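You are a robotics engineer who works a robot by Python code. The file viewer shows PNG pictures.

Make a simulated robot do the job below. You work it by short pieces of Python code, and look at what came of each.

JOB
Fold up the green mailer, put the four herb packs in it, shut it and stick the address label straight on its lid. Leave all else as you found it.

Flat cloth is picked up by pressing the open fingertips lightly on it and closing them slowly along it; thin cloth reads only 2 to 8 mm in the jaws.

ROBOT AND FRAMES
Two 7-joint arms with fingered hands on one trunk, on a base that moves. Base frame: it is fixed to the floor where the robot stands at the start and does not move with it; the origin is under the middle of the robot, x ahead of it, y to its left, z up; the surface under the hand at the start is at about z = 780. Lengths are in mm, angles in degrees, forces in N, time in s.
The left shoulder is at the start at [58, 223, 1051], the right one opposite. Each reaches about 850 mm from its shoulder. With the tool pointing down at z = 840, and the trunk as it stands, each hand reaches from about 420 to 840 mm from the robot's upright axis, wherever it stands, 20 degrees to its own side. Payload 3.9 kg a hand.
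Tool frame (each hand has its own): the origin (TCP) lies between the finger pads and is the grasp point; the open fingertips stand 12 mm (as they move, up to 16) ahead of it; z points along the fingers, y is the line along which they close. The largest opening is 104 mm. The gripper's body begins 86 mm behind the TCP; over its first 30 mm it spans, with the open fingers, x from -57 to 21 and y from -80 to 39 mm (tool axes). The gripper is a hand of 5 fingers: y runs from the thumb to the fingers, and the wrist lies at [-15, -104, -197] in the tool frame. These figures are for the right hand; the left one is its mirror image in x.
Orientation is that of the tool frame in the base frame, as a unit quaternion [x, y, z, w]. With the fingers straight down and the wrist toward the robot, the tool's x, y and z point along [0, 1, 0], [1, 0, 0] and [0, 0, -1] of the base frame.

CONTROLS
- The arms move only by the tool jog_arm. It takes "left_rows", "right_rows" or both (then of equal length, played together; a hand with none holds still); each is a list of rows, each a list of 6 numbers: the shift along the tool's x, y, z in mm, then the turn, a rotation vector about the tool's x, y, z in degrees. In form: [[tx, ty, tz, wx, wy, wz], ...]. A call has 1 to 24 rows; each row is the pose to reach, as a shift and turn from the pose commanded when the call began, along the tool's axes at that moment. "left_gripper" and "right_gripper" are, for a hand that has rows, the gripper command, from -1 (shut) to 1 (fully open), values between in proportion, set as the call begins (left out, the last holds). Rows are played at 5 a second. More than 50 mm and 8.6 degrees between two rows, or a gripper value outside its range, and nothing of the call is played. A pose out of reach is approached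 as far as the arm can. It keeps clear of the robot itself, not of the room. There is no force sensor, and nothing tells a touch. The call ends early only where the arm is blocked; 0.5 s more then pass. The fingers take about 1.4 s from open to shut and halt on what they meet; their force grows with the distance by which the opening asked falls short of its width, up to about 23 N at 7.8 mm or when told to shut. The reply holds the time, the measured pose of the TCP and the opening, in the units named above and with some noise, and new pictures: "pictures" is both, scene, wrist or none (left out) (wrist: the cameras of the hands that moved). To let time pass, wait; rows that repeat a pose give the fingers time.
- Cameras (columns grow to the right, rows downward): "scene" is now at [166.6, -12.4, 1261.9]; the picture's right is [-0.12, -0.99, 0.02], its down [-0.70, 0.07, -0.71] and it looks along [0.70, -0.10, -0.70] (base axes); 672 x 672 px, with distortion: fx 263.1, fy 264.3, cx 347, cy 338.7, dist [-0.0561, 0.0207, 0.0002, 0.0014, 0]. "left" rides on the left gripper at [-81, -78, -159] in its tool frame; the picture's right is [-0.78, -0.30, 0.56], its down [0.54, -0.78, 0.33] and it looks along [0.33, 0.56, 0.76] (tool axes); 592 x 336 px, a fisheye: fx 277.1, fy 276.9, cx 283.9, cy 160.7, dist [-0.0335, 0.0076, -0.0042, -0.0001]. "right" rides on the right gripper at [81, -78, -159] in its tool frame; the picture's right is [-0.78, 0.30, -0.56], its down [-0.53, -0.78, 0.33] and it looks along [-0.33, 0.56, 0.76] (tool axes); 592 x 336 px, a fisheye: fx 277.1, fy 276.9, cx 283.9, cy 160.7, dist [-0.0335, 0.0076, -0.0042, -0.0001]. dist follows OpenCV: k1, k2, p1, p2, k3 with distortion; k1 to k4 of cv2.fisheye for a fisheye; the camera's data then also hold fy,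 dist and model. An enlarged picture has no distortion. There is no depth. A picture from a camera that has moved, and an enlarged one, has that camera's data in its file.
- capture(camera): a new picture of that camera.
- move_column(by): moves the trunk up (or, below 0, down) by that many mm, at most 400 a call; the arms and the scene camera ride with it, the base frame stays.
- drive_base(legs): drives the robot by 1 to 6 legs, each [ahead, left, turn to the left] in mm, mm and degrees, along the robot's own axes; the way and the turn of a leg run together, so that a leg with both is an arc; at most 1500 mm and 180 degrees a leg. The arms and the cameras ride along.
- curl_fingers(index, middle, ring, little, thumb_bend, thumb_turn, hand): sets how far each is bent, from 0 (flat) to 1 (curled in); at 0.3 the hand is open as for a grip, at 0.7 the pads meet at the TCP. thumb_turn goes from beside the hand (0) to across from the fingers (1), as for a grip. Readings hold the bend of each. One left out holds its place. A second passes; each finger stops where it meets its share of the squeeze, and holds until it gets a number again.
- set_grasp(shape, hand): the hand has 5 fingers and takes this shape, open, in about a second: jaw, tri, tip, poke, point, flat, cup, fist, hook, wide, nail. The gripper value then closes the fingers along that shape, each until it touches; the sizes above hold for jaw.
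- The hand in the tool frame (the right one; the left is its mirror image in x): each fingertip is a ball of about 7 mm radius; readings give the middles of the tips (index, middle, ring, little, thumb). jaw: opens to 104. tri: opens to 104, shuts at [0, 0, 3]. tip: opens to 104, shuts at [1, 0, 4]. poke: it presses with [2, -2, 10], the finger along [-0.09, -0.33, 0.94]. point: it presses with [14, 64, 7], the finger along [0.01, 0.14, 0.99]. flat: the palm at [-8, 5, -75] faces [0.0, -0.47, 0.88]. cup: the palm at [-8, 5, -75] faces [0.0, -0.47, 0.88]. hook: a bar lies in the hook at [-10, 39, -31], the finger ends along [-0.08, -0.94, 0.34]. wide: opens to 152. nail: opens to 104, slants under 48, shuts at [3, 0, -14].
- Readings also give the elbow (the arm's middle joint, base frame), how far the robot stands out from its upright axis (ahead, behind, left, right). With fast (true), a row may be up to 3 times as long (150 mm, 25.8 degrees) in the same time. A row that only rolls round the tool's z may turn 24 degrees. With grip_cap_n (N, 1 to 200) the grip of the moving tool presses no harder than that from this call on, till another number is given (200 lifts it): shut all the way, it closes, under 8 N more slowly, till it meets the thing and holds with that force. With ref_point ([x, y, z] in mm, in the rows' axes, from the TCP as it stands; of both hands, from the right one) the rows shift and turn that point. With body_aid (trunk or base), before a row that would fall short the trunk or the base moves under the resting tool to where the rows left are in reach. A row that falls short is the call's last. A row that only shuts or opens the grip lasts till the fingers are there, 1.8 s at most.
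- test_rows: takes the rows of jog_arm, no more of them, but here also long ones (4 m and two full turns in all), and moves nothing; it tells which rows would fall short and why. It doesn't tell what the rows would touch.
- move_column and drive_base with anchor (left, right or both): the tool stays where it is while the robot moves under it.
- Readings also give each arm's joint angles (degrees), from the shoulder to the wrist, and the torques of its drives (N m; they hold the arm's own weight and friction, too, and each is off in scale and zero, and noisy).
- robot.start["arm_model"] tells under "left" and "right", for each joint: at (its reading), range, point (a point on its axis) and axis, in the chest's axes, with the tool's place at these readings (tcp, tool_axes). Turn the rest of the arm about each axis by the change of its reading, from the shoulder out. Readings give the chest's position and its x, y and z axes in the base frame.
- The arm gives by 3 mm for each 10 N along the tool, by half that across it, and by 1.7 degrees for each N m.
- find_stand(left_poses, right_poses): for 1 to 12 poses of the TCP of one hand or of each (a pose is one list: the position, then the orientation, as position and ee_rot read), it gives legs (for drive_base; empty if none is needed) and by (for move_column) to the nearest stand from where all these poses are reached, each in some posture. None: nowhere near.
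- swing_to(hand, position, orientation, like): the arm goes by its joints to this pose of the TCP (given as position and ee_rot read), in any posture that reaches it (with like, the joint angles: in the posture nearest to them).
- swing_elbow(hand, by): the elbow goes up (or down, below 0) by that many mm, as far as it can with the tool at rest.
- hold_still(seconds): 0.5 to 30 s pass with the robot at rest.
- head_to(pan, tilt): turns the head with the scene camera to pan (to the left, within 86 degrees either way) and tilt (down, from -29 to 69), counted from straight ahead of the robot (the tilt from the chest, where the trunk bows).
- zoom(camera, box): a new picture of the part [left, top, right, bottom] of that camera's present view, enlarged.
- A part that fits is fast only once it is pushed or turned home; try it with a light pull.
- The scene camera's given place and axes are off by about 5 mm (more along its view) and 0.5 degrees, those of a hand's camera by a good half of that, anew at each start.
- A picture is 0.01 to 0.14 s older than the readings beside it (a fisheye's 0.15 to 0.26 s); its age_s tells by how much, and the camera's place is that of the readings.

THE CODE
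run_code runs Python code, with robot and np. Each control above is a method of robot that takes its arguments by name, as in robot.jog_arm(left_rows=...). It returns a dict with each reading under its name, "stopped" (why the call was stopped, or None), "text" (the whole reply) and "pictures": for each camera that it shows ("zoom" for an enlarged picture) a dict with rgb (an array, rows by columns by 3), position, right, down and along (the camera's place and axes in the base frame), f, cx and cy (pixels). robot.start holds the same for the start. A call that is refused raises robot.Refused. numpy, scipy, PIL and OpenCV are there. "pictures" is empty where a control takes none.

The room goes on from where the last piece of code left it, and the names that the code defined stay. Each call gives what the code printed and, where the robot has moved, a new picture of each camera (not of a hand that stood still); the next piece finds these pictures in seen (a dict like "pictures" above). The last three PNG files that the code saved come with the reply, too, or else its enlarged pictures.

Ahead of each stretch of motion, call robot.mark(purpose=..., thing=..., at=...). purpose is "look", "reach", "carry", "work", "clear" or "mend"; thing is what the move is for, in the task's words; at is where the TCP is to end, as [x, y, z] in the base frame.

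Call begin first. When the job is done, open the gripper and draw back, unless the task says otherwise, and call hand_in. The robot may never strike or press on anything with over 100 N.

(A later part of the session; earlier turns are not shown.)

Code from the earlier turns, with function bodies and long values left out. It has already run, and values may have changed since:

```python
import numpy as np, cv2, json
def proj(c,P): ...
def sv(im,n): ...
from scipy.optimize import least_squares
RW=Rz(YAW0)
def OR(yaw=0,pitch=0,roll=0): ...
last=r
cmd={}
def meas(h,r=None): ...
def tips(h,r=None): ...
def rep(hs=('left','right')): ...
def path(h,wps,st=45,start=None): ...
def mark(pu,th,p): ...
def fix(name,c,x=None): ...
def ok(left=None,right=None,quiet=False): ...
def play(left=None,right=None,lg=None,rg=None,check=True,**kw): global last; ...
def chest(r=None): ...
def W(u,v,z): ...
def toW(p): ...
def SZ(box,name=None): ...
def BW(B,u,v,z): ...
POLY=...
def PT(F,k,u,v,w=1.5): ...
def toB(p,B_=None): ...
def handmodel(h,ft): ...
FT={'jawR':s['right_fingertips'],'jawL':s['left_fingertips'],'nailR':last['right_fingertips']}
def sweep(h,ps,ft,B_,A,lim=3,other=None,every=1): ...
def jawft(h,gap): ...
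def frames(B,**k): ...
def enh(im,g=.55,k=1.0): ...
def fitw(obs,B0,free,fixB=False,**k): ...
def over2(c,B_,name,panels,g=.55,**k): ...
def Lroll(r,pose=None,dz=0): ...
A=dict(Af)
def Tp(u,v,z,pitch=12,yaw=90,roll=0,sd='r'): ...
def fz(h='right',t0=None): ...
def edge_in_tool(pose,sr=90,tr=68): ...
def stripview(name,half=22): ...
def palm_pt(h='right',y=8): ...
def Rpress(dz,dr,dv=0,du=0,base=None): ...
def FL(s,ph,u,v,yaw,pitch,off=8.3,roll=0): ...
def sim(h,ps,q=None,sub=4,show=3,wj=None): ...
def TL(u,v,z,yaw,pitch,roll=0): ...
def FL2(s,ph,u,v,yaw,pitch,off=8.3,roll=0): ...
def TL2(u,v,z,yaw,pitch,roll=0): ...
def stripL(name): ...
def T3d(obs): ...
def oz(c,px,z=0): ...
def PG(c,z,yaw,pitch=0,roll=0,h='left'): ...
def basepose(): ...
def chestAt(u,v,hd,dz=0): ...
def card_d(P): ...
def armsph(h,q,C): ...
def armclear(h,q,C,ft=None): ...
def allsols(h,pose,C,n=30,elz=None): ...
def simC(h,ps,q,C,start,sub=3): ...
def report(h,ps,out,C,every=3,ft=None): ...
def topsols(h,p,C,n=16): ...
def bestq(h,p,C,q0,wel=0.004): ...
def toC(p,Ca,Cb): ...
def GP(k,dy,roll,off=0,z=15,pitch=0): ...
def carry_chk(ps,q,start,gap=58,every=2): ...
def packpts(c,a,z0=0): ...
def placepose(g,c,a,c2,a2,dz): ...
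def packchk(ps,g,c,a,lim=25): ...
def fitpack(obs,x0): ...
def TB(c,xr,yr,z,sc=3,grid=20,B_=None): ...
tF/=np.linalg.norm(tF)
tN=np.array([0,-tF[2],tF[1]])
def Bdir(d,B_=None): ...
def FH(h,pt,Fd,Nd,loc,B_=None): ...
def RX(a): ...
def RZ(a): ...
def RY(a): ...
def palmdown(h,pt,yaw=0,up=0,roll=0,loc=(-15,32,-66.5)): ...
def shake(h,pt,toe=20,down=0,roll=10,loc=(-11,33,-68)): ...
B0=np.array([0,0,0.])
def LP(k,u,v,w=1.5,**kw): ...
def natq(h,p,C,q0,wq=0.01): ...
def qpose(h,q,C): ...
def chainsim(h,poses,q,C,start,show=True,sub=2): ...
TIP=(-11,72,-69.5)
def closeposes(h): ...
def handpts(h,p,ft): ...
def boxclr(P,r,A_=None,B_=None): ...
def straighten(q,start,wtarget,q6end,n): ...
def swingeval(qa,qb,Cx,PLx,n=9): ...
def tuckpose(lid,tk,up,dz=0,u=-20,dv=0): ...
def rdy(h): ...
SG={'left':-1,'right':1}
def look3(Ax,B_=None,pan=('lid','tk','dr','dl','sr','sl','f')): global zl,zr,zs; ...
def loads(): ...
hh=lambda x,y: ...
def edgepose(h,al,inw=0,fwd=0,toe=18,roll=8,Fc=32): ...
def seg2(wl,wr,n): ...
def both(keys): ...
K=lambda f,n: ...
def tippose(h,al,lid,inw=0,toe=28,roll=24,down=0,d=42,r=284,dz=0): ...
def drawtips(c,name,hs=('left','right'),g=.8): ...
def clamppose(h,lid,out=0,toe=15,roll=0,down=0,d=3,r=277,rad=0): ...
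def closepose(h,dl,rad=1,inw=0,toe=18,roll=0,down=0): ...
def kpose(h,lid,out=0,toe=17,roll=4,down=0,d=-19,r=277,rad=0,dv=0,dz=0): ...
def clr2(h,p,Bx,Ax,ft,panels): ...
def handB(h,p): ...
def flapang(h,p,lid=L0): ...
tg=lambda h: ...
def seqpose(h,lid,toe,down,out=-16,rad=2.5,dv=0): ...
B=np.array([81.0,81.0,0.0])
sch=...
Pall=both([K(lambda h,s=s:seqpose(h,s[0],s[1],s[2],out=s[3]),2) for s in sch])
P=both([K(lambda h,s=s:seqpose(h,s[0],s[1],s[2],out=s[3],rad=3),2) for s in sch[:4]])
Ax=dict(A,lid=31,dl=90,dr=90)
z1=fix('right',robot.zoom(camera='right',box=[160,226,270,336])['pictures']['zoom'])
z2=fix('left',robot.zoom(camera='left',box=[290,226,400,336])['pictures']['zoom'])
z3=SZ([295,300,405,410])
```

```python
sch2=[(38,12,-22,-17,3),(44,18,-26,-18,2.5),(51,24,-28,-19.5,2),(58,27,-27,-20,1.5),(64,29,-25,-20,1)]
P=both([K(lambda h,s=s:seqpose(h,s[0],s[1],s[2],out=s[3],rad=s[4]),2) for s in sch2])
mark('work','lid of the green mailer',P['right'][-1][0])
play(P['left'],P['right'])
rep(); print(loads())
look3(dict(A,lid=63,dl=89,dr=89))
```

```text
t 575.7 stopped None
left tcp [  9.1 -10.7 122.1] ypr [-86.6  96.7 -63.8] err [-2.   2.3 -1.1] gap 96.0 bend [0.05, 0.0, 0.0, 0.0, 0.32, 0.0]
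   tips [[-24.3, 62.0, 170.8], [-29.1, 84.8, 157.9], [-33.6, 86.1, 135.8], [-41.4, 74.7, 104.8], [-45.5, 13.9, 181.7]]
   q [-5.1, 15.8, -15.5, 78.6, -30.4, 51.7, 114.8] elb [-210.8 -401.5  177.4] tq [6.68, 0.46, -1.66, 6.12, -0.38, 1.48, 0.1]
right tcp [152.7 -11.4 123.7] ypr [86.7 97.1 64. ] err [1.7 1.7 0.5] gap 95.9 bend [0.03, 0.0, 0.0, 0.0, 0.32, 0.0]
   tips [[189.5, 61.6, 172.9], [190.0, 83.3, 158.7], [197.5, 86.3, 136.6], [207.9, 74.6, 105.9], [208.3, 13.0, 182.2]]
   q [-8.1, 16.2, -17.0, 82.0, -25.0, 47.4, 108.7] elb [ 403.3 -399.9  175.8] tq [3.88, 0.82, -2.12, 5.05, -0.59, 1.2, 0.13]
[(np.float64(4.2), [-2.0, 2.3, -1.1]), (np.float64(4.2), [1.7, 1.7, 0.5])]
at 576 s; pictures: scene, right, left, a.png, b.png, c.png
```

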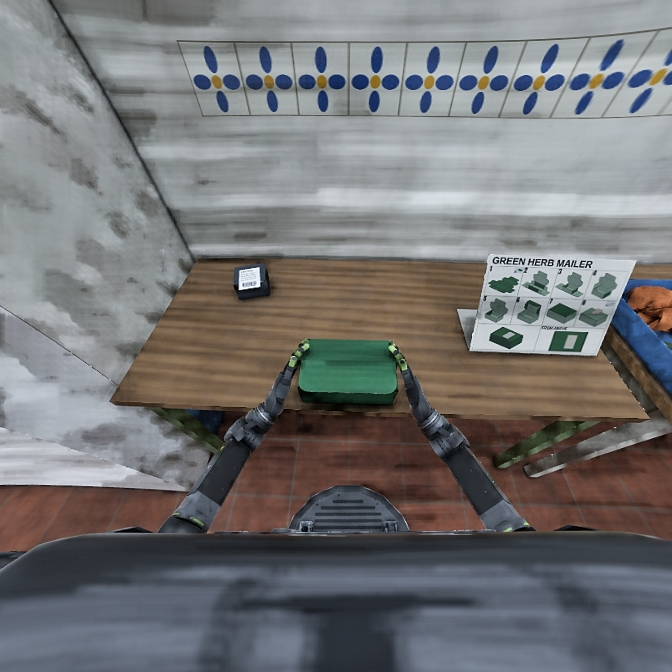

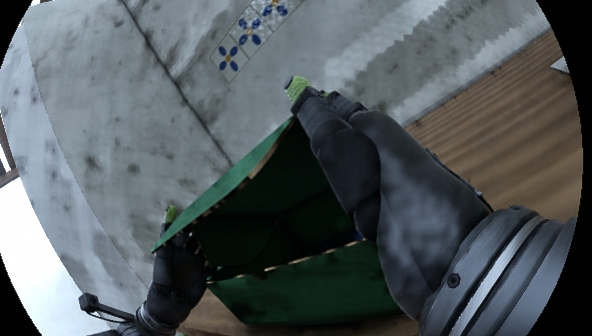

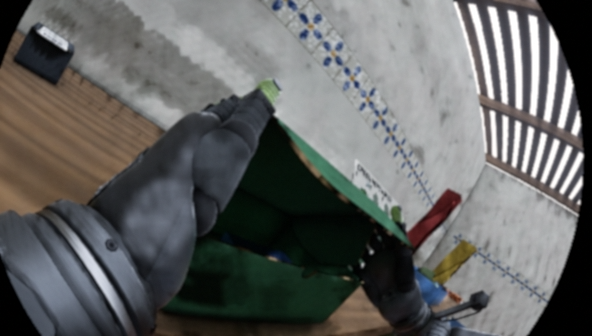

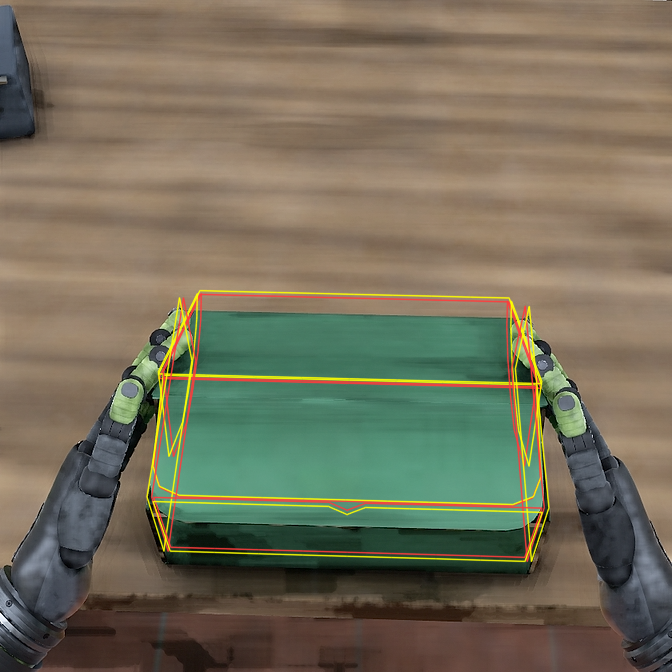

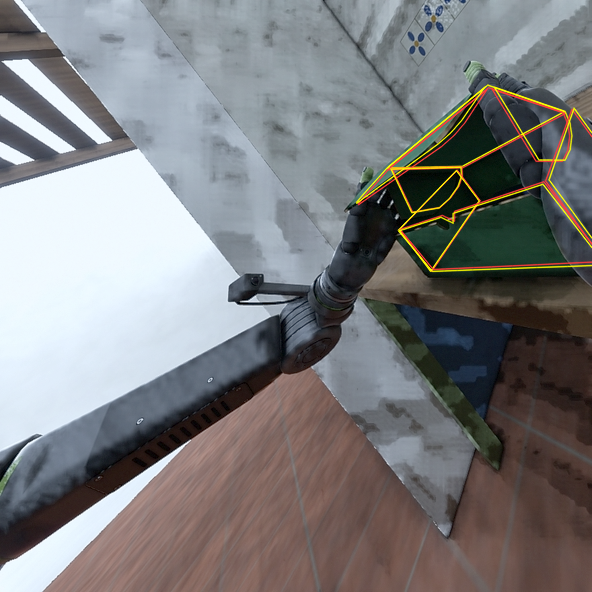

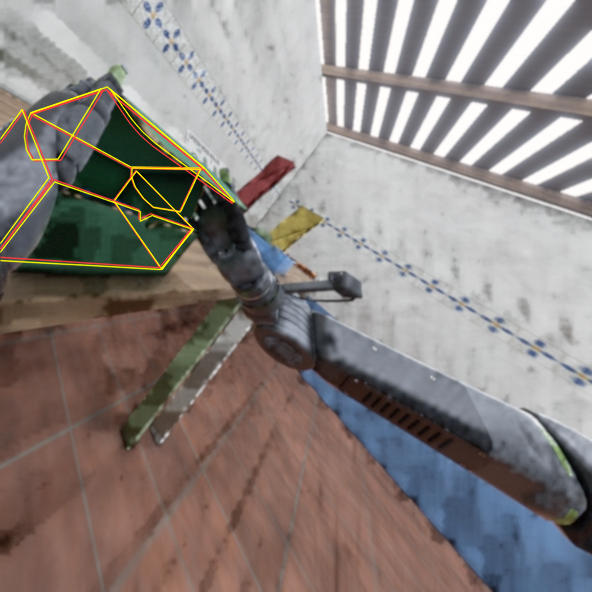

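```python
s1=SZ([285,320,412,420]); sv(enh(s1['rgb'],.6),'a.png')
r1=fix('right',robot.zoom(camera='right',box=[130,100,366,336])['pictures']['zoom']); sv(enh(r1['rgb'],.5),'b.png')
l1=fix('left',robot.zoom(camera='left',box=[190,100,426,336])['pictures']['zoom']); sv(enh(l1['rgb'],.5),'c.png')
print(s1['rgb'].shape, POLY['lid'],POLY['f'],POLY['sr'])
```

```text
(672, 672, 3) [(-116, 162), (116, 162), (116, 323), (-116, 323)] [(-126, -81.5), (126, -81.5), (126, -162.5), (12, -162.5), (0, -151), (-12, -162.5), (-126, -162.5)] [(129, -83), (210, -83), (210, 83), (129, 83)]
at 576 s; pictures: a.png, b.png, c.png
```

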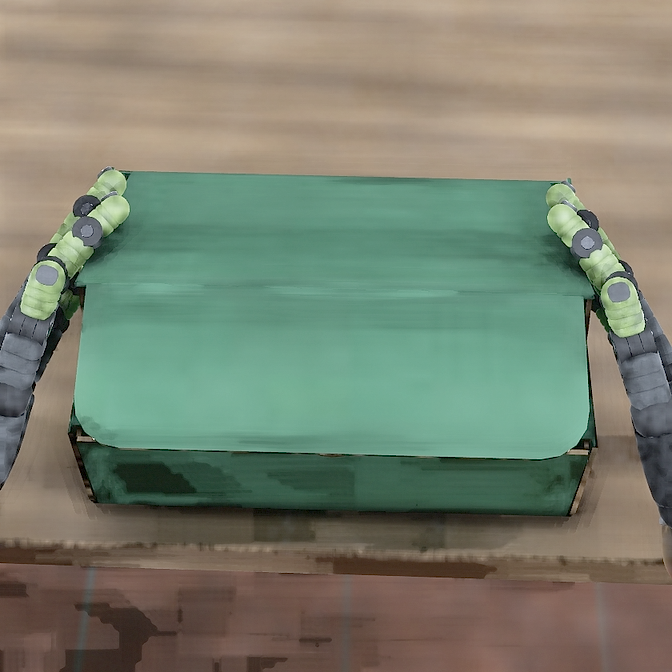

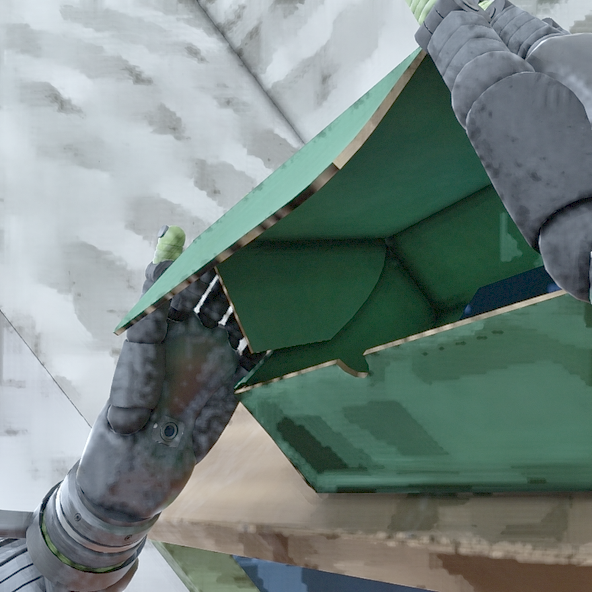

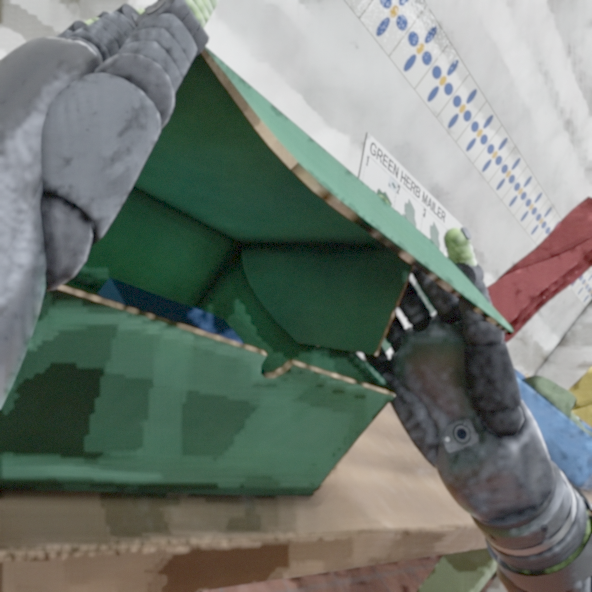

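```python
obs=[(s1,'f',-126,-81.5,0,(96,503)),(s1,'f',126,-81.5,0,(571,516)),(s1,'lid',-119,323,0,(77,286)),(s1,'lid',119,323,0,(597,297)),
(s1,'tk',-96,397,0,(108,447)),(s1,'tk',96,397,0,(555,457)),(s1,'lid',-119,162,0,(126,171)),(s1,'lid',119,162,0,(567,180)),
(r1,'f',-126,-162.5,0,(237,393)),(r1,'f',-126,-81.5,0,(317,492)),(r1,'f',-12,-162.5,1.5,(338,361)),(r1,'f',12,-162.5,1.5,(366,353)),(r1,'dl',-188,289,1.5,(252,351)),(r1,'tk',-96,397,1.5,(117,332)),(r1,'tk',96,397,1.5,(333,170)),
(l1,'f',126,-162.5,0,(393,395)),(l1,'f',126,-81.5,0,(312,494)),(l1,'dr',188,289,1.5,(378,354)),(l1,'tk',96,397,1.5,(510,332))]
Bn,An=fitw(obs,B,['lid','tk','b','dl','dr'],**dict(A,lid=65,dl=89,dr=89))
over2(s1,Bn,'a.png',('lid','tk','f','b'),**An); over2(r1,Bn,'b.png',('lid','tk','f','dl','sl'),**An)
```

```text
B [82.7 70.3  0. ] {'lid': 56.2, 'tk': 47.1, 'b': 90.1, 'dl': 84.9, 'dr': 82.0} res mm [2.2 1.2 2.4 1.4 0.7 0.4 3.3 7.6 2.6 0.5 0.8 1.3 0.3 0.8 6.7 0.9 0.4 0.1 0.6]
at 576 s; pictures: a.png, b.png
```

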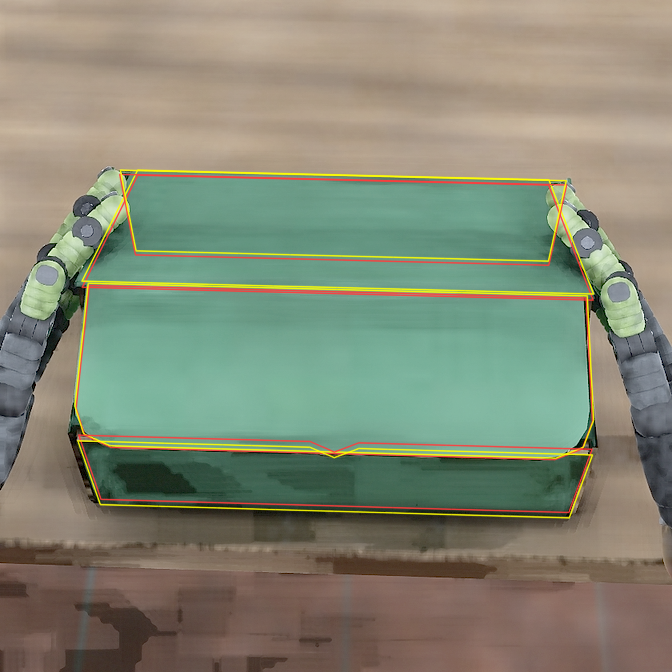

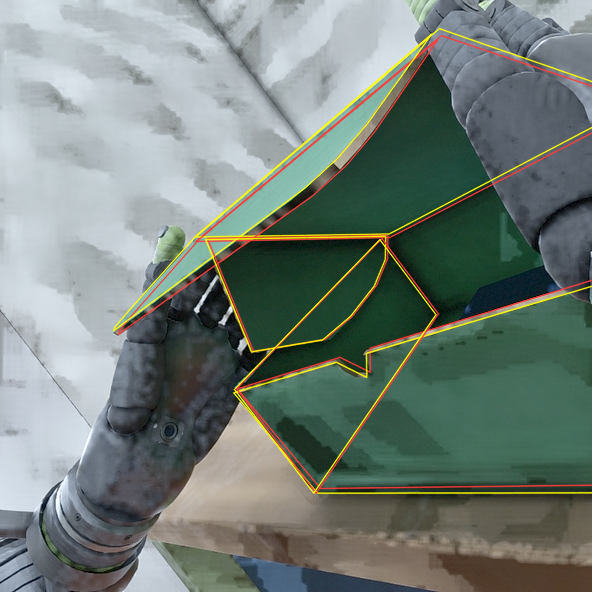

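```python
B=np.array([82.5,70.3,0.0]); A.update(lid=56.2,tk=47,b=90,dl=88,dr=88)
print(TIP,tF,tN)
```

```text
(-11, 72, -69.5) [0.  0.8 0.6] [ 0.  -0.6  0.8]
at 576 s; pictures: none, as the robot has not moved
```

```python
def ST(th,tk,b=87): return dict(lid=180-b-th,tk=tk,b=b)
def thumbC(th,tk,t,u=0,b=87): return LP('tk',u,323+t,-8.3,**ST(th,tk,b))
def fingC(th,s,u=0,b=87): return LP('lid',u,323-s,-7,**ST(th,90,b))
for th,tk,t,s in [(30,106,44,35),(30,106,44,28),(27,106,44,30),(21,103,44,30)]:
    a=thumbC(th,tk,t); f=fingC(th,s); d=f-a
    print(th,tk,a.round(1),f.round(1),'D',np.linalg.norm(d).round(1),'pitch',np.degrees(np.arctan2(d[2],d[1])).round(1),'tip',LP('tk',0,397,0,**ST(th,tk)).round(1))
print('wall top inner',LP('f',0,-162.5,3).round(1))
for g in (104,70,60,50,40): print(g,jawft('left',g).round(1).tolist())
R=OR(0,20,0); print(np.round(RW.T@R,2))
```

```text
30 106 [  0.  -73.9 122.1] [  0.  -19.2 152.3] D 62.5 pitch 28.9 tip [  0.  -73.1  91. ]
30 106 [  0.  -73.9 122.1] [  0.  -25.2 155.8] D 59.2 pitch 34.7 tip [  0.  -73.1  91. ]
27 106 [  0.  -75.8 113.7] [  0.  -27.1 148.9] D 60.1 pitch 36.0 tip [  0.  -73.3  82.6]
21 103 [  0.  -80.4  97.4] [  0.  -33.5 136.8] D 61.2 pitch 40.0 tip [  0.  -76.4  66.5]
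wall top inner [  0.  -83.3  82.5]
104 [[-6.0, 57.8, 2.9], [10.9, 58.7, 3.8], [27.6, 58.5, 0.4], [42.9, 57.0, -18.8], [0.7, -58.9, 1.8]]
70 [[-6.0, 41.2, 5.9], [10.9, 41.8, 6.5], [27.4, 42.0, 2.9], [42.6, 41.6, -13.9], [0.5, -42.3, 4.8]]
60 [[-6.0, 36.3, 6.3], [10.9, 36.8, 6.8], [27.3, 37.1, 3.2], [42.5, 37.1, -13.0], [0.4, -37.4, 5.2]]
50 [[-6.0, 31.4, 6.5], [11.0, 31.9, 6.9], [27.3, 32.3, 3.2], [42.4, 32.6, -12.3], [0.3, -32.5, 5.4]]
40 [[-6.0, 26.5, 6.4], [11.0, 26.9, 6.8], [27.2, 27.4, 3.0], [42.3, 28.1, -11.8], [0.3, -27.6, 5.4]]
[[ 0.   0.9  0.3]
 [ 1.  -0.  -0. ]
 [ 0.   0.3 -0.9]]
at 576 s; pictures: none, as the robot has not moved
```

```python
def offs(h,du,dv,dz,base=None):
    p=base or cmd[h]; return (p[0]+RW@np.array([SG[h]*du,dv,dz],float),p[1])
c0={h:cmd[h] for h in SG}
P=both([K(lambda h:offs(h,8,8,12,c0[h]),3),K(lambda h:offs(h,20,12,22,c0[h]),2),K(lambda h:offs(h,45,14,32,c0[h]),2)])
mark('clear','lid of the green mailer',P['right'][-1][0])
play(P['left'],P['right'])
rep()
look3(dict(A,lid=45,b=87))
```

```text
t 577.6 stopped None
left tcp [ -2.  -56.7 156.3] ypr [-87.6  97.3 -64.3] err [0.9 1.4 1.1] gap 96.0 bend [0.0, 0.0, 0.02, 0.0, 0.32, 0.0]
   tips [[-42.1, 19.7, 206.3], [-39.5, 39.5, 191.1], [-40.4, 38.3, 167.2], [-54.0, 29.3, 137.5], [-56.7, -31.0, 215.4]]
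   q [-14.7, 20.8, -14.1, 92.9, -29.1, 47.3, 116.8] elb [-238.4 -452.7  191. ] tq [5.51, 3.62, 0.78, 6.49, 0.17, 1.25, -0.11]
right tcp [138.9  31.9 157.8] ypr [88.  97.6 64.3] err [ 2.  -0.   2.6] gap 95.9 bend [0.0, 0.0, 0.03, 0.0, 0.7, 0.0]
   tips [[179.2, 108.1, 208.7], [175.0, 127.4, 192.1], [174.0, 126.2, 168.4], [187.9, 117.8, 139.3], [195.2, 56.6, 216.6]]
   q [-1.2, 17.0, -20.0, 82.8, -25.2, 41.5, 113.3] elb [ 406.7 -359.9  176.5] tq [6.04, 1.6, -0.19, 5.31, -0.25, 0.93, -0.19]
at 578 s; pictures: scene, right, left, a.png, b.png, c.png
```

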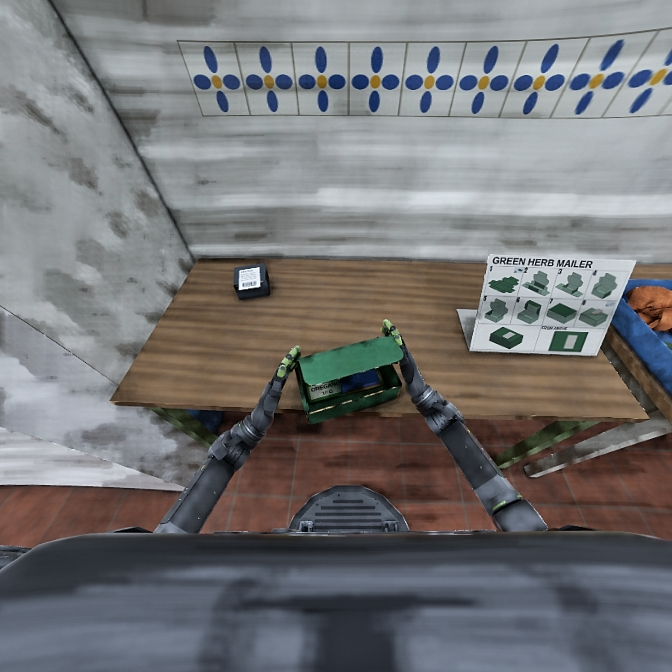

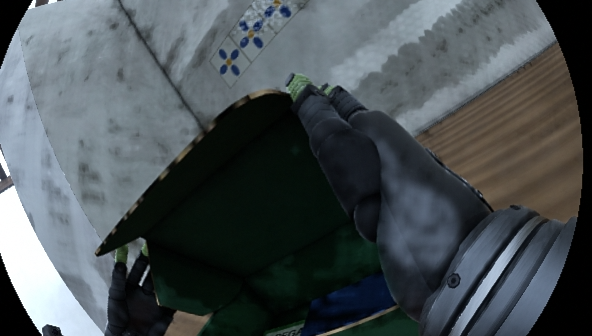

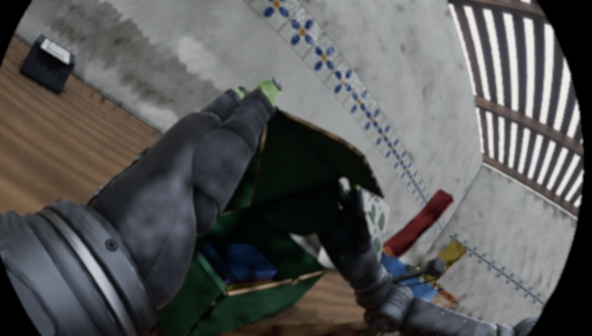

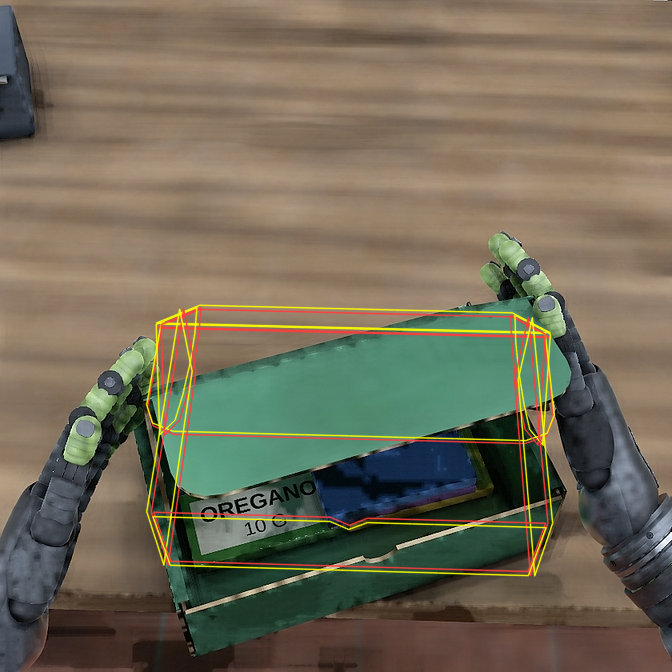

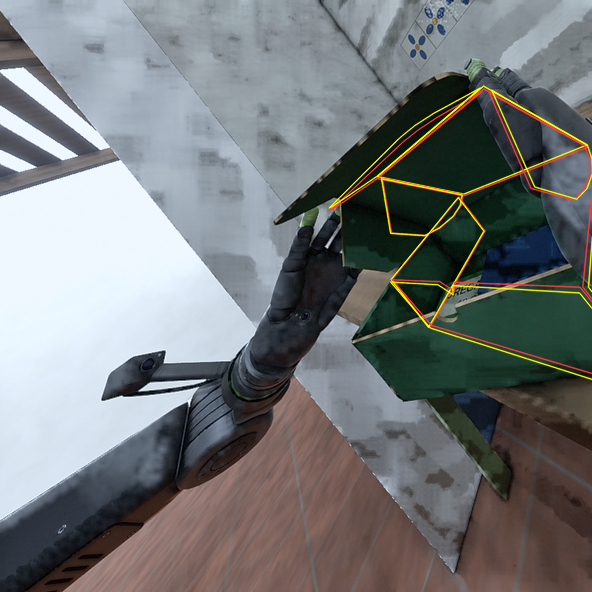

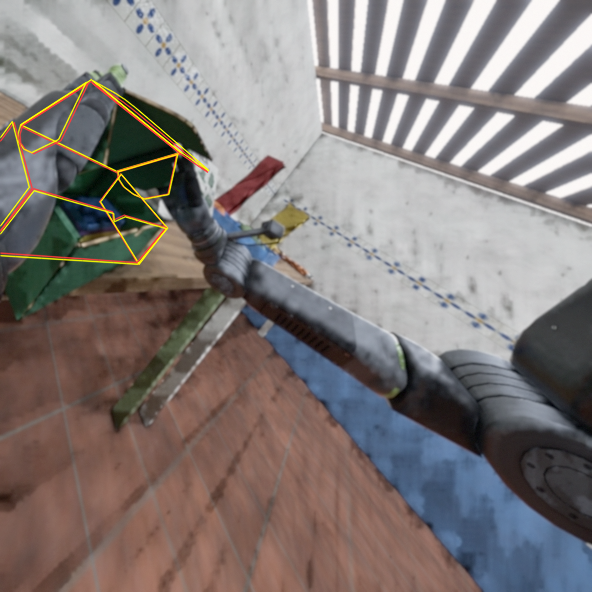

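```python
s1=SZ([280,312,412,432]); sv(enh(s1['rgb'],.6),'a.png')
r1=fix('right',robot.zoom(camera='right',box=[80,60,356,336])['pictures']['zoom']); sv(enh(r1['rgb'],.45),'b.png')
l1=fix('left',robot.zoom(camera='left',box=[140,60,416,336])['pictures']['zoom']); sv(enh(l1['rgb'],.45),'c.png')
print(loads())
def offs(h,du,dv,dz,base=None):
    p=base or cmd[h]; return (W(*(toW(p[0])+[SG[h]*du,dv,dz])),p[1])
for h in SG: print(h,toW(c0[h][0]).round(1),toW(cmd[h][0]).round(1),toW(offs(h,10,0,0)[0]).round(1))
```

```text
[(np.float64(2.5), [0.9, 1.4, 1.1]), (np.float64(2.3), [2.0, -0.0, 2.6])]
left [ 11.1 -13.1 123.2] [ -2.9 -58.1 155.2] [-12.9 -58.1 155.2]
right [150.9 -13.1 123.2] [136.9  31.9 155.2] [146.9  31.9 155.2]
at 578 s; pictures: a.png, b.png, c.png
```

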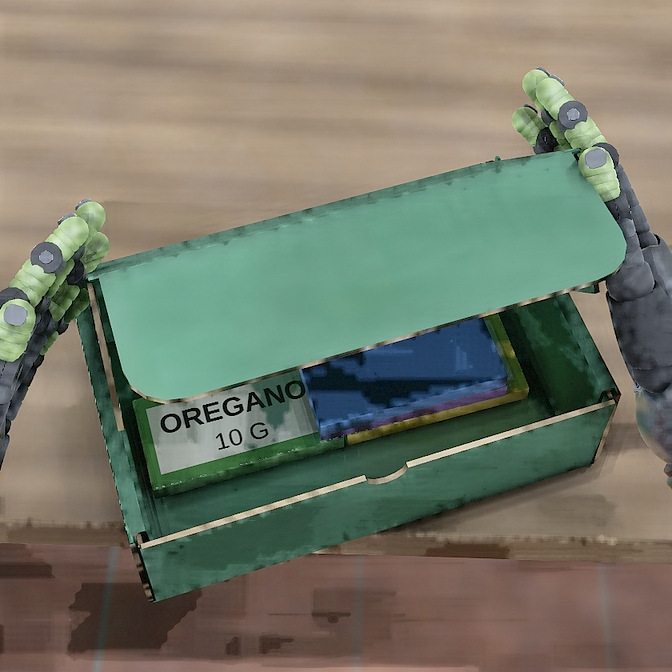

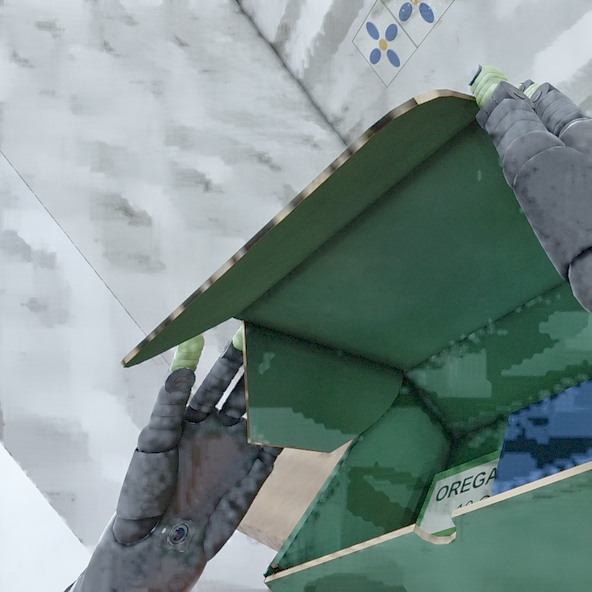

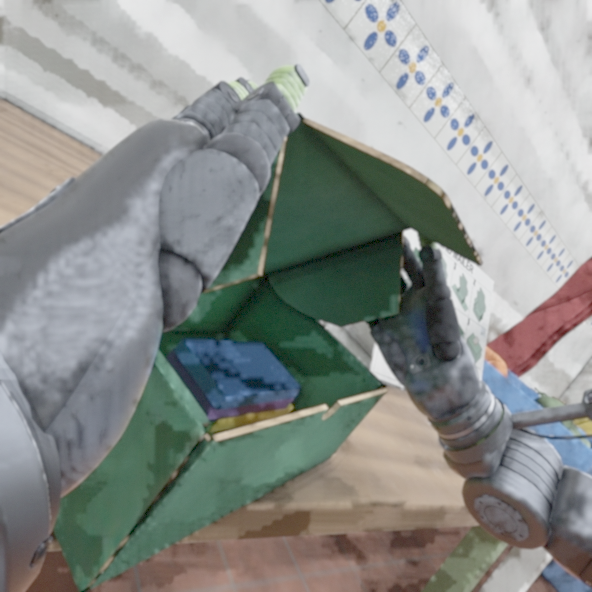

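```python
obs=[(s1,'f',-126,-81.5,0,(155,601)),(s1,'f',126,-81.5,0,(593,465)),(s1,'f',-126,-162.5,1.5,(143,544)),(s1,'f',126,-162.5,1.5,(616,399)),(s1,'f',-12,-162.5,1.5,(365,477)),(s1,'f',12,-162.5,1.5,(407,465)),
(s1,'lid',-119,323,0,(84,279)),(s1,'tk',-96,397,0,(160,400)),(s1,'tk',96,397,0,(597,281)),
(r1,'f',-126,-162.5,1.5,(266,579)),(r1,'f',-12,-162.5,1.5,(416,527)),(r1,'f',12,-162.5,1.5,(453,513)),(r1,'dl',-188,289,1.5,(249,443)),(r1,'dl',-116,316,3,(244,321)),(r1,'tk',-96,397,1.5,(123,362)),
(l1,'f',126,-162.5,1.5,(386,390)),(l1,'f',-126,-162.5,1.5,(212,437)),(l1,'f',-126,-81.5,0,(88,588)),(l1,'dr',188,289,1.5,(398,313)),(l1,'tk',96,397,1.5,(479,260))]
Bn,An=fitw(obs,np.array([85,50,16.]),['lid','tk','b','dl','dr'],**dict(A,lid=40,dl=89,dr=89))
over2(s1,Bn,'a.png',('lid','tk','f','b'),**An); over2(r1,Bn,'b.png',('lid','tk','f','dl','sl'),**An); over2(l1,Bn,'c.png',('lid','tk','f','dr','sr','dl'),g=.45,**An)
for u in (-129,129): print(np.round(BW(Bn,u,-81.5,0)),np.round(BW(Bn,u,81.5,0)))
for h in SG:
    print(h,clr2(h,meas(h),Bn,An,FT['flatR' if h=='right' else 'flatL'],['lid','tk','dr','dl','sr','sl','f']))
    print([toB(t,Bn)[0].round().tolist() for t in tips(h)])
```

```text
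B [75.4 44.  19.3] {'lid': 33.1, 'tk': 46.5, 'b': 93.0, 'dl': 88.0, 'dr': 76.1} res mm [1.2 1.1 1.8 1.4 0.5 1.3 0.8 5.7 7.1 0.7 1.7 1.2 0.5 2.  3.9 5.7 3.5 3.3 1.4 2. ]
[-19. -76.   0.] [-73.  78.   0.]
[224.  10.   0.] [170. 164.   0.]
left {'lid': ('ringM', 0), 'tk': ('thumbP', 17), 'dr': ('middleT', 220), 'dl': ('ringM', -1), 'sr': ('ringT', 248), 'sl': ('littleM', 43), 'f': ('palm', 74)}
[[-119.0, 16.0, 206.0], [-110.0, 34.0, 191.0], [-111.0, 33.0, 167.0], [-127.0, 29.0, 138.0], [-149.0, -27.0, 215.0]]
right {'lid': ('thumbD', 1), 'tk': ('thumbD', -8), 'dr': ('palm', -8), 'dl': ('thumbP', 202), 'sr': ('palm', 13), 'sl': ('thenar', 232), 'f': ('palm', 15)}
[[119.0, 26.0, 209.0], [122.0, 46.0, 192.0], [120.0, 45.0, 168.0], [131.0, 32.0, 139.0], [117.0, -28.0, 217.0]]
at 578 s; pictures: a.png, b.png, c.png
```

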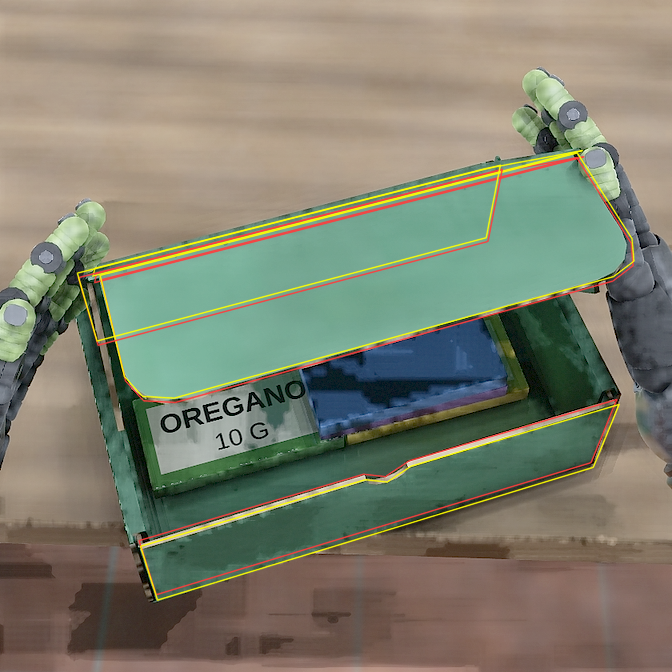

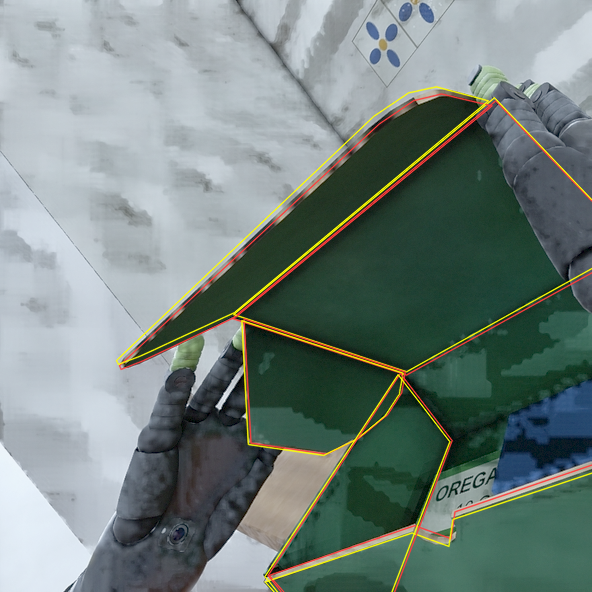

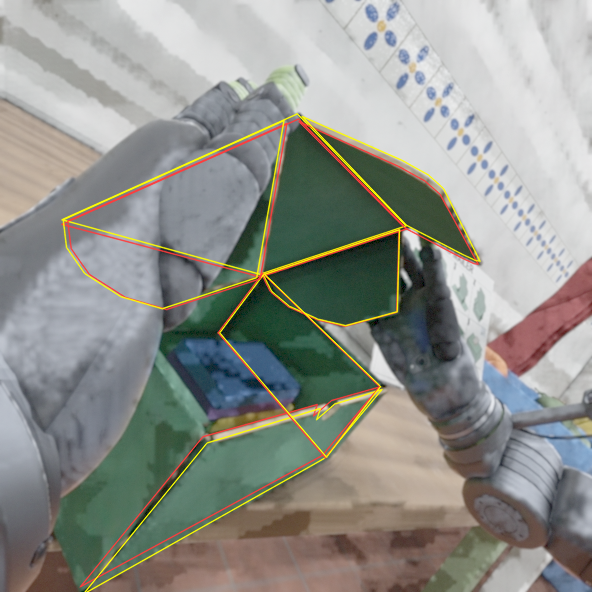

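```python
from scipy.spatial.transform import Rotation as Rot
def fit6(obs,Bi,free,**k):
    def pt(x,n,u,v,w,a):
        p=PT(frames(B0,**a),n,u,v,w); return Rot.from_euler('xyz',[x[4],x[5],x[2]],degrees=True).apply(p)+[x[0],x[1],x[3]]
    def f(x):
        a=dict(k);a.update(zip(free,x[6:]))
        return np.concatenate([(proj(c,W(*pt(x,n,u,v,w,a)))[0]-px)*np.linalg.norm(W(*pt(x,n,u,v,w,a))-c['position'])/c['f'] for c,n,u,v,w,px in obs])
    r=least_squares(f,np.r_[Bi,0,0,0,[k.get(n,0) for n in free]].astype(float),loss='soft_l1',f_scale=1)
    a=dict(k);a.update(zip(free,np.round(r.x[6:],1).tolist()))
    print('u v yaw z rx ry',r.x[:6].round(1),{n:a[n] for n in free},'res',np.abs(r.fun).reshape(-1,2).max(1).round(1))
    for u in (-129,129):
        print([pt(r.x,'f',u,-81.5,0,a).round().tolist(),pt(r.x,'b',u,81.5,0,a).round().tolist()])
    return r.x[:6],a
x6,a6=fit6(obs,Bn,['lid','tk','b','dl','dr'],**An)
```

```text
u v yaw z rx ry [76.7 43.3 19.2  0.9 -0.4 -0.5] {'lid': 33.9, 'tk': 46.9, 'b': 92.5, 'dl': 87.4, 'dr': 78.6} res [2.1 1.6 1.8 1.7 0.4 1.6 0.8 4.5 6.1 0.8 3.1 1.2 0.6 1.6 3.  3.6 3.  3.4 2.2 0.9]
[[-18.0, -77.0, 2.0], [-72.0, 79.0, 1.0]]
[[226.0, 7.0, 4.0], [171.0, 164.0, 3.0]]
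at 578 s; pictures: none, as the robot has not moved
```

```python
B=np.array([76.,43.6,19.2]); A.update(lid=33.5,tk=46.7,b=92,dl=86,dr=86)
Bc=B.copy(); Bt=np.array([83.,77.,0.])
def inB(Bx,f):
    global B
    old=B; B=np.array(Bx,float)
    try: return f()
    finally: B=old
def shiftB(p,d,Bx=None): 
    return (p[0]+Bdir(np.array(d,float),B if Bx is None else Bx),p[1])
print(toW(shiftB(cmd['right'],(40,0,0))[0])-toW(cmd['right'][0]))
def stop(u=20,gap=0,dz=0,lean=15,slant=33,vh=86):
    a,s=np.radians(lean),np.radians(slant)
    dn=np.array([0,np.sin(a),-np.cos(a)]); Fd=dn*np.cos(s)+np.array([-1,0,0])*np.sin(s); Nd=[0,-np.cos(a),-np.sin(a)]
    return FH('right',np.array([u,vh+gap,82+dz]),Fd,Nd,(-11,35,-70))
Rw=[shiftB(cmd['right'],(18,0,0))+(9,),shiftB(cmd['right'],(50,5,0))+(25,),inB(Bt,lambda:shake('right',(190,110,175),35,10,0,loc=TIP)),inB(Bt,lambda:stop(70,35,45,lean=22,slant=42))]
Lw=[shiftB(cmd['left'],(-16,0,0))+(8,),shiftB(cmd['left'],(-45,-15,0))+(25,),shake('left',(-185,-75,140),22,0,40,loc=TIP),palmdown('left',(-112,-112,62),-14,-22,10,loc=(-11,78,-80)),palmdown('left',(-100,-92,50),-19,-25,0,loc=(-11,78,-80))]
Lp=palmdown('left',(-100,-92,50),-19,-25,0,loc=(-11,78,-80))
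Lend=(W(*(toW(Lp[0])+[-16,68,0])),Lp[1])
pr=path('right',Rw); pl=path('left',Lw); pl2=path('left',[Lend+(14,)],start=pl[-1])
print(len(pr),len(pl),len(pl2),ok(pl+pl2,pr))
Ar=dict(A,lid=30,b=88)
print('L'); sweep('left',pl,FT['flatL'],Bc,Ar,lim=8)
print('R'); sweep('right',pr,FT['flatR'],Bc,Ar,lim=8); print('R vs target'); sweep('right',pr[4:],FT['flatR'],Bt,Ar,lim=12)
C=chest()
for h,wp in (('left',Lw+[Lend]),('right',Rw+[inB(Bt,stop)])):
    print(h); chainsim(h,[w[:2] for w in wp],np.array(last[h+'_joint angles']),C,cmd[h])
```

```text
[37.8 13.2  0. ]
left left hand would fall short: row 13, 14, 15, 16, 17, 18, 19, 20, 21, 22, 23, 24 (row 13: the arm would meet the robot's body; short by 8.0 mm and 5.0 degrees; another posture of the arm reaches the last pose; with body_aid the robot looks for a place from which the rows are in reach)
18 20 5 False
L
0 [-10. -61. 155.] ringT-dl:-4 middleT-lid:-2 middleT-dl:-2 ringT-lid:-1 middleD-dl:-1 middleD-lid:0 ringD-dl:0 indexT-dl:3 middleM-dl:4
1 [-18. -63. 155.] middleT-dl:4 ringT-dl:4 middleT-lid:4 ringT-lid:6 middleD-dl:7
19 [  23. -181.   10.] middleT-f:5 ringT-f:7
R
0 [145.  35. 155.] indexD-dr:3 indexD-lid:4 middleM-dr:4 middleD-dr:4 indexT-dr:4 indexT-lid:5 indexM-dr:5 middleM-lid:5 middleD-lid:5
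2 [168.  45. 155.] thenar-dr:7
R vs target
left
   [-18. -63. 155.] [-16, 23, -13, 93, -28, 49, 118] el [-248. -457.  196.] mg 44 err 0.0 minq6 47 step 2
   [-40. -87. 155.] [-20, 25, -10, 94, -27, 52, 117] el [-260. -478.  206.] mg 46 err 0.0 minq6 49 step 4
   [ -17. -163.  104.] [-52, 2, -6, 121, -46, 15, 91] el [-130. -637.  277.] mg 14 err 0.0 minq6 15 step 8
   [  13. -201.   16.] [-45, 1, -33, 119, -68, -42, 49] el [-115. -611.  252.] mg 13 err 0.0 minq6 1 step 9
   [  23. -181.   10.] [-40, 5, -32, 120, -49, -42, 44] el [-137. -587.  231.] mg 21 err 0.0 minq6 42 step 9
   [   7. -113.   10.] [-28, 6, -30, 118, -37, -48, 38] el [-148. -526.  196.] mg 24 err 0.0 minq6 42 step 7
right
   [154.  38. 155.] [0, 19, -20, 81, -25, 43, 115] el [ 415. -353.  182.] mg 40 err 0.0 minq6 42 step 2
   [182.  53. 155.] [2, 21, -19, 78, -24, 46, 117] el [ 428. -340.  187.] mg 42 err 0.0 minq6 43 step 3
   [257.  92. 203.] [18, 52, -41, 91, -19, 25, 165] el [ 566. -288.  299.] mg 7 err 0.0 minq6 25 step 11
   [168. 121. 132.] [80, 29, -112, 61, -38, 46, 172] el [450. -81. 435.] mg 0 err 0.0 minq6 25 step 11
   [113.  86.  98.] [91, 12, -144, 63, -9, 36, 172] el [361. -50. 486.] mg 0 err 0.0 minq6 36 step 19
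at 578 s; pictures: scene
```

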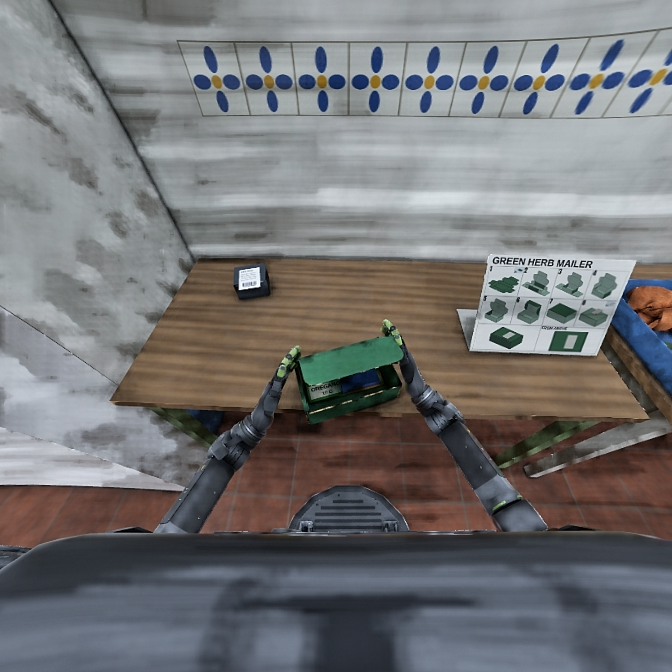

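```python
qL=np.array(last['left_joint angles']);qR=np.array(last['right_joint angles'])
print('R')
Rw=[shiftB(cmd['right'],(18,0,0))+(9,),shiftB(cmd['right'],(50,5,0))+(25,),inB(Bt,lambda:shake('right',(200,70,185),15,15,25,loc=TIP)),inB(Bt,lambda:palmdown('right',(185,120,170),22,-38,-15,loc=TIP)),inB(Bt,lambda:stop(70,35,45,lean=25,slant=25))]
chainsim('right',[w[:2] for w in Rw]+[inB(Bt,lambda:stop(slant=25,lean=20))],qR,C,cmd['right'])
pr=path('right',Rw+[inB(Bt,lambda:stop(slant=25,lean=20))]); print(len(pr),ok(None,pr)); sweep('right',pr[4:],FT['flatR'],Bt,Ar,lim=12)
print('L')
LT=(-11,76,-81)
for yaw,up in [(-30,-55),(-45,-45),(-55,-35)]:
    Lp=palmdown('left',(-100,-94,45),yaw,up,0,loc=LT)
    Lw=[shiftB(cmd['left'],(-16,0,0))+(8,),shiftB(cmd['left'],(-45,-10,0))+(25,),shake('left',(-185,-65,140),48,10,35,loc=TIP),palmdown('left',(-122,-116,70),yaw,up+5,-5,loc=LT),Lp]
    Lend=(W(*(toW(Lp[0])+[-16,68,0])),Lp[1])
    chainsim('left',[w[:2] for w in Lw+[Lend]],qL,C,cmd['left'])
    pl=path('left',Lw+[Lend]); print(yaw,up,len(pl),ok(pl,None)); sweep('left',pl[2:-2],FT['flatL'],Bc,Ar,lim=8)
```

```text
R
   [154.  38. 155.] [0, 19, -20, 81, -25, 43, 115] el [ 415. -353.  182.] mg 40 err 0.0 minq6 42 step 2
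   [182.  53. 155.] [2, 21, -19, 78, -24, 46, 117] el [ 428. -340.  187.] mg 42 err 0.0 minq6 43 step 3
   [236.  58. 189.] [12, 58, -45, 117, -8, -20, 134] el [ 587. -312.  317.] mg 27 err 0.0 minq6 1 step 12
   [278.  97. 164.] [74, 57, -96, 106, 54, -42, 57] el [ 575. -178.  440.] mg 27 err 0.0 minq6 20 step 12
   [158. 119. 130.] [73, 30, -91, 73, 92, -54, 32] el [455. -90. 407.] mg 38 err 0.0 minq6 42 step 11
   [108.  85.  92.] [69, 24, -94, 71, 91, -53, 37] el [421. -83. 385.] mg 47 err 0.0 minq6 53 step 3
24 True
15 [218. 108. 147.] thenar-lid:9 thenar-dr:10 thumbP-lid:11 thumbP-dr:12
16 [188. 114. 139.] thenar-lid:11
18 [133. 102. 111.] thenar-lid:-8 thumbP-lid:-6 thumbD-lid:-1
19 [108.  85.  92.] thenar-lid:-15 thumbD-lid:-9 flange-lid:-8 flange-tk:-7 flange-dr:-3 ringM-lid:-2 ringM-b:-2 palm-lid:-2 ringP-lid:-1
L
   [-18. -63. 155.] [-16, 23, -13, 93, -28, 49, 118] el [-248. -457.  196.] mg 44 err 0.0 minq6 47 step 2
   [-42. -82. 155.] [-19, 25, -10, 94, -26, 52, 118] el [-261. -474.  205.] mg 46 err 0.0 minq6 49 step 4
   [ -55. -176.  126.] [-45, 44, -8, 122, -37, 17, 122] el [-347. -552.  310.] mg 21 err 0.0 minq6 17 step 10
   [  -4. -217.   77.] [8, 40, -68, 141, 0, -92, 66] el [-325. -354.  233.] mg 1 err 0.0 minq6 6 step 15
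   [   3. -188.   61.] [14, 35, -66, 133, 10, -94, 60] el [-303. -320.  225.] mg 3 err 0.0 minq6 92 step 10
   [ -13. -120.   61.] [21, 35, -60, 125, 20, -90, 54] el [-306. -288.  237.] mg 11 err 0.0 minq6 90 step 5
-30 -55 20 True
15 [   3. -188.   61.] ringT-f:-0 ringT-fl:1 ringD-f:3 ringT-sl:3 middleT-f:4 ringD-fl:4 ringD-sl:5 ringM-f:7 ringT-il:7
   [-18. -63. 155.] [-16, 23, -13, 93, -28, 49, 118] el [-248. -457.  196.] mg 44 err 0.0 minq6 47 step 2
   [-42. -82. 155.] [-19, 25, -10, 94, -26, 52, 118] el [-261. -474.  205.] mg 46 err 0.0 minq6 49 step 4
   [ -55. -176.  126.] [-45, 44, -8, 122, -37, 17, 122] el [-347. -552.  310.] mg 21 err 0.0 minq6 17 step 10
   [ -32. -212.   58.] [4, 55, -70, 139, -7, -65, 60] el [-385. -376.  290.] mg 5 err 0.0 minq6 1 step 14
   [ -26. -183.   41.] [12, 48, -71, 133, 4, -70, 52] el [-361. -341.  268.] mg 5 err 0.0 minq6 65 step 10
   [ -42. -115.   41.] [21, 48, -67, 126, 16, -66, 46] el [-363. -308.  279.] mg 11 err 0.0 minq6 66 step 6
-45 -45 20 True
15 [ -26. -183.   41.] ringT-f:-5 ringT-fl:-3 ringD-f:-2 ringT-sl:-1 ringD-fl:-0 ringD-sl:1 ringT-il:2 ringM-f:3 middleT-f:4
   [-18. -63. 155.] [-16, 23, -13, 93, -28, 49, 118] el [-248. -457.  196.] mg 44 err 0.0 minq6 47 step 2
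   [-42. -82. 155.] [-19, 25, -10, 94, -26, 52, 118] el [-261. -474.  205.] mg 46 err 0.0 minq6 49 step 4
   [ -55. -176.  126.] [-45, 44, -8, 122, -37, 17, 122] el [-347. -552.  310.] mg 21 err 0.0 minq6 17 step 10
   [ -48. -202.   39.] [3, 63, -71, 132, -19, -40, 64] el [-411. -385.  328.] mg 12 err 0.0 minq6 2 step 14
   [ -42. -173.   22.] [13, 57, -75, 129, -6, -47, 53] el [-394. -351.  305.] mg 12 err 0.0 minq6 40 step 13
   [ -58. -105.   22.] [23, 56, -75, 121, 8, -42, 46] el [-393. -316.  315.] mg 15 err 0.0 minq6 42 step 7
-55 -35 19 True
14 [ -42. -173.   22.] ringT-f:-7 ringT-fl:-5 ringD-f:-5 ringD-fl:-4 ringD-sl:-3 ringT-sl:-2 ringT-il:-1 ringM-sl:2 ringM-f:2
at 578 s; pictures: scene
```

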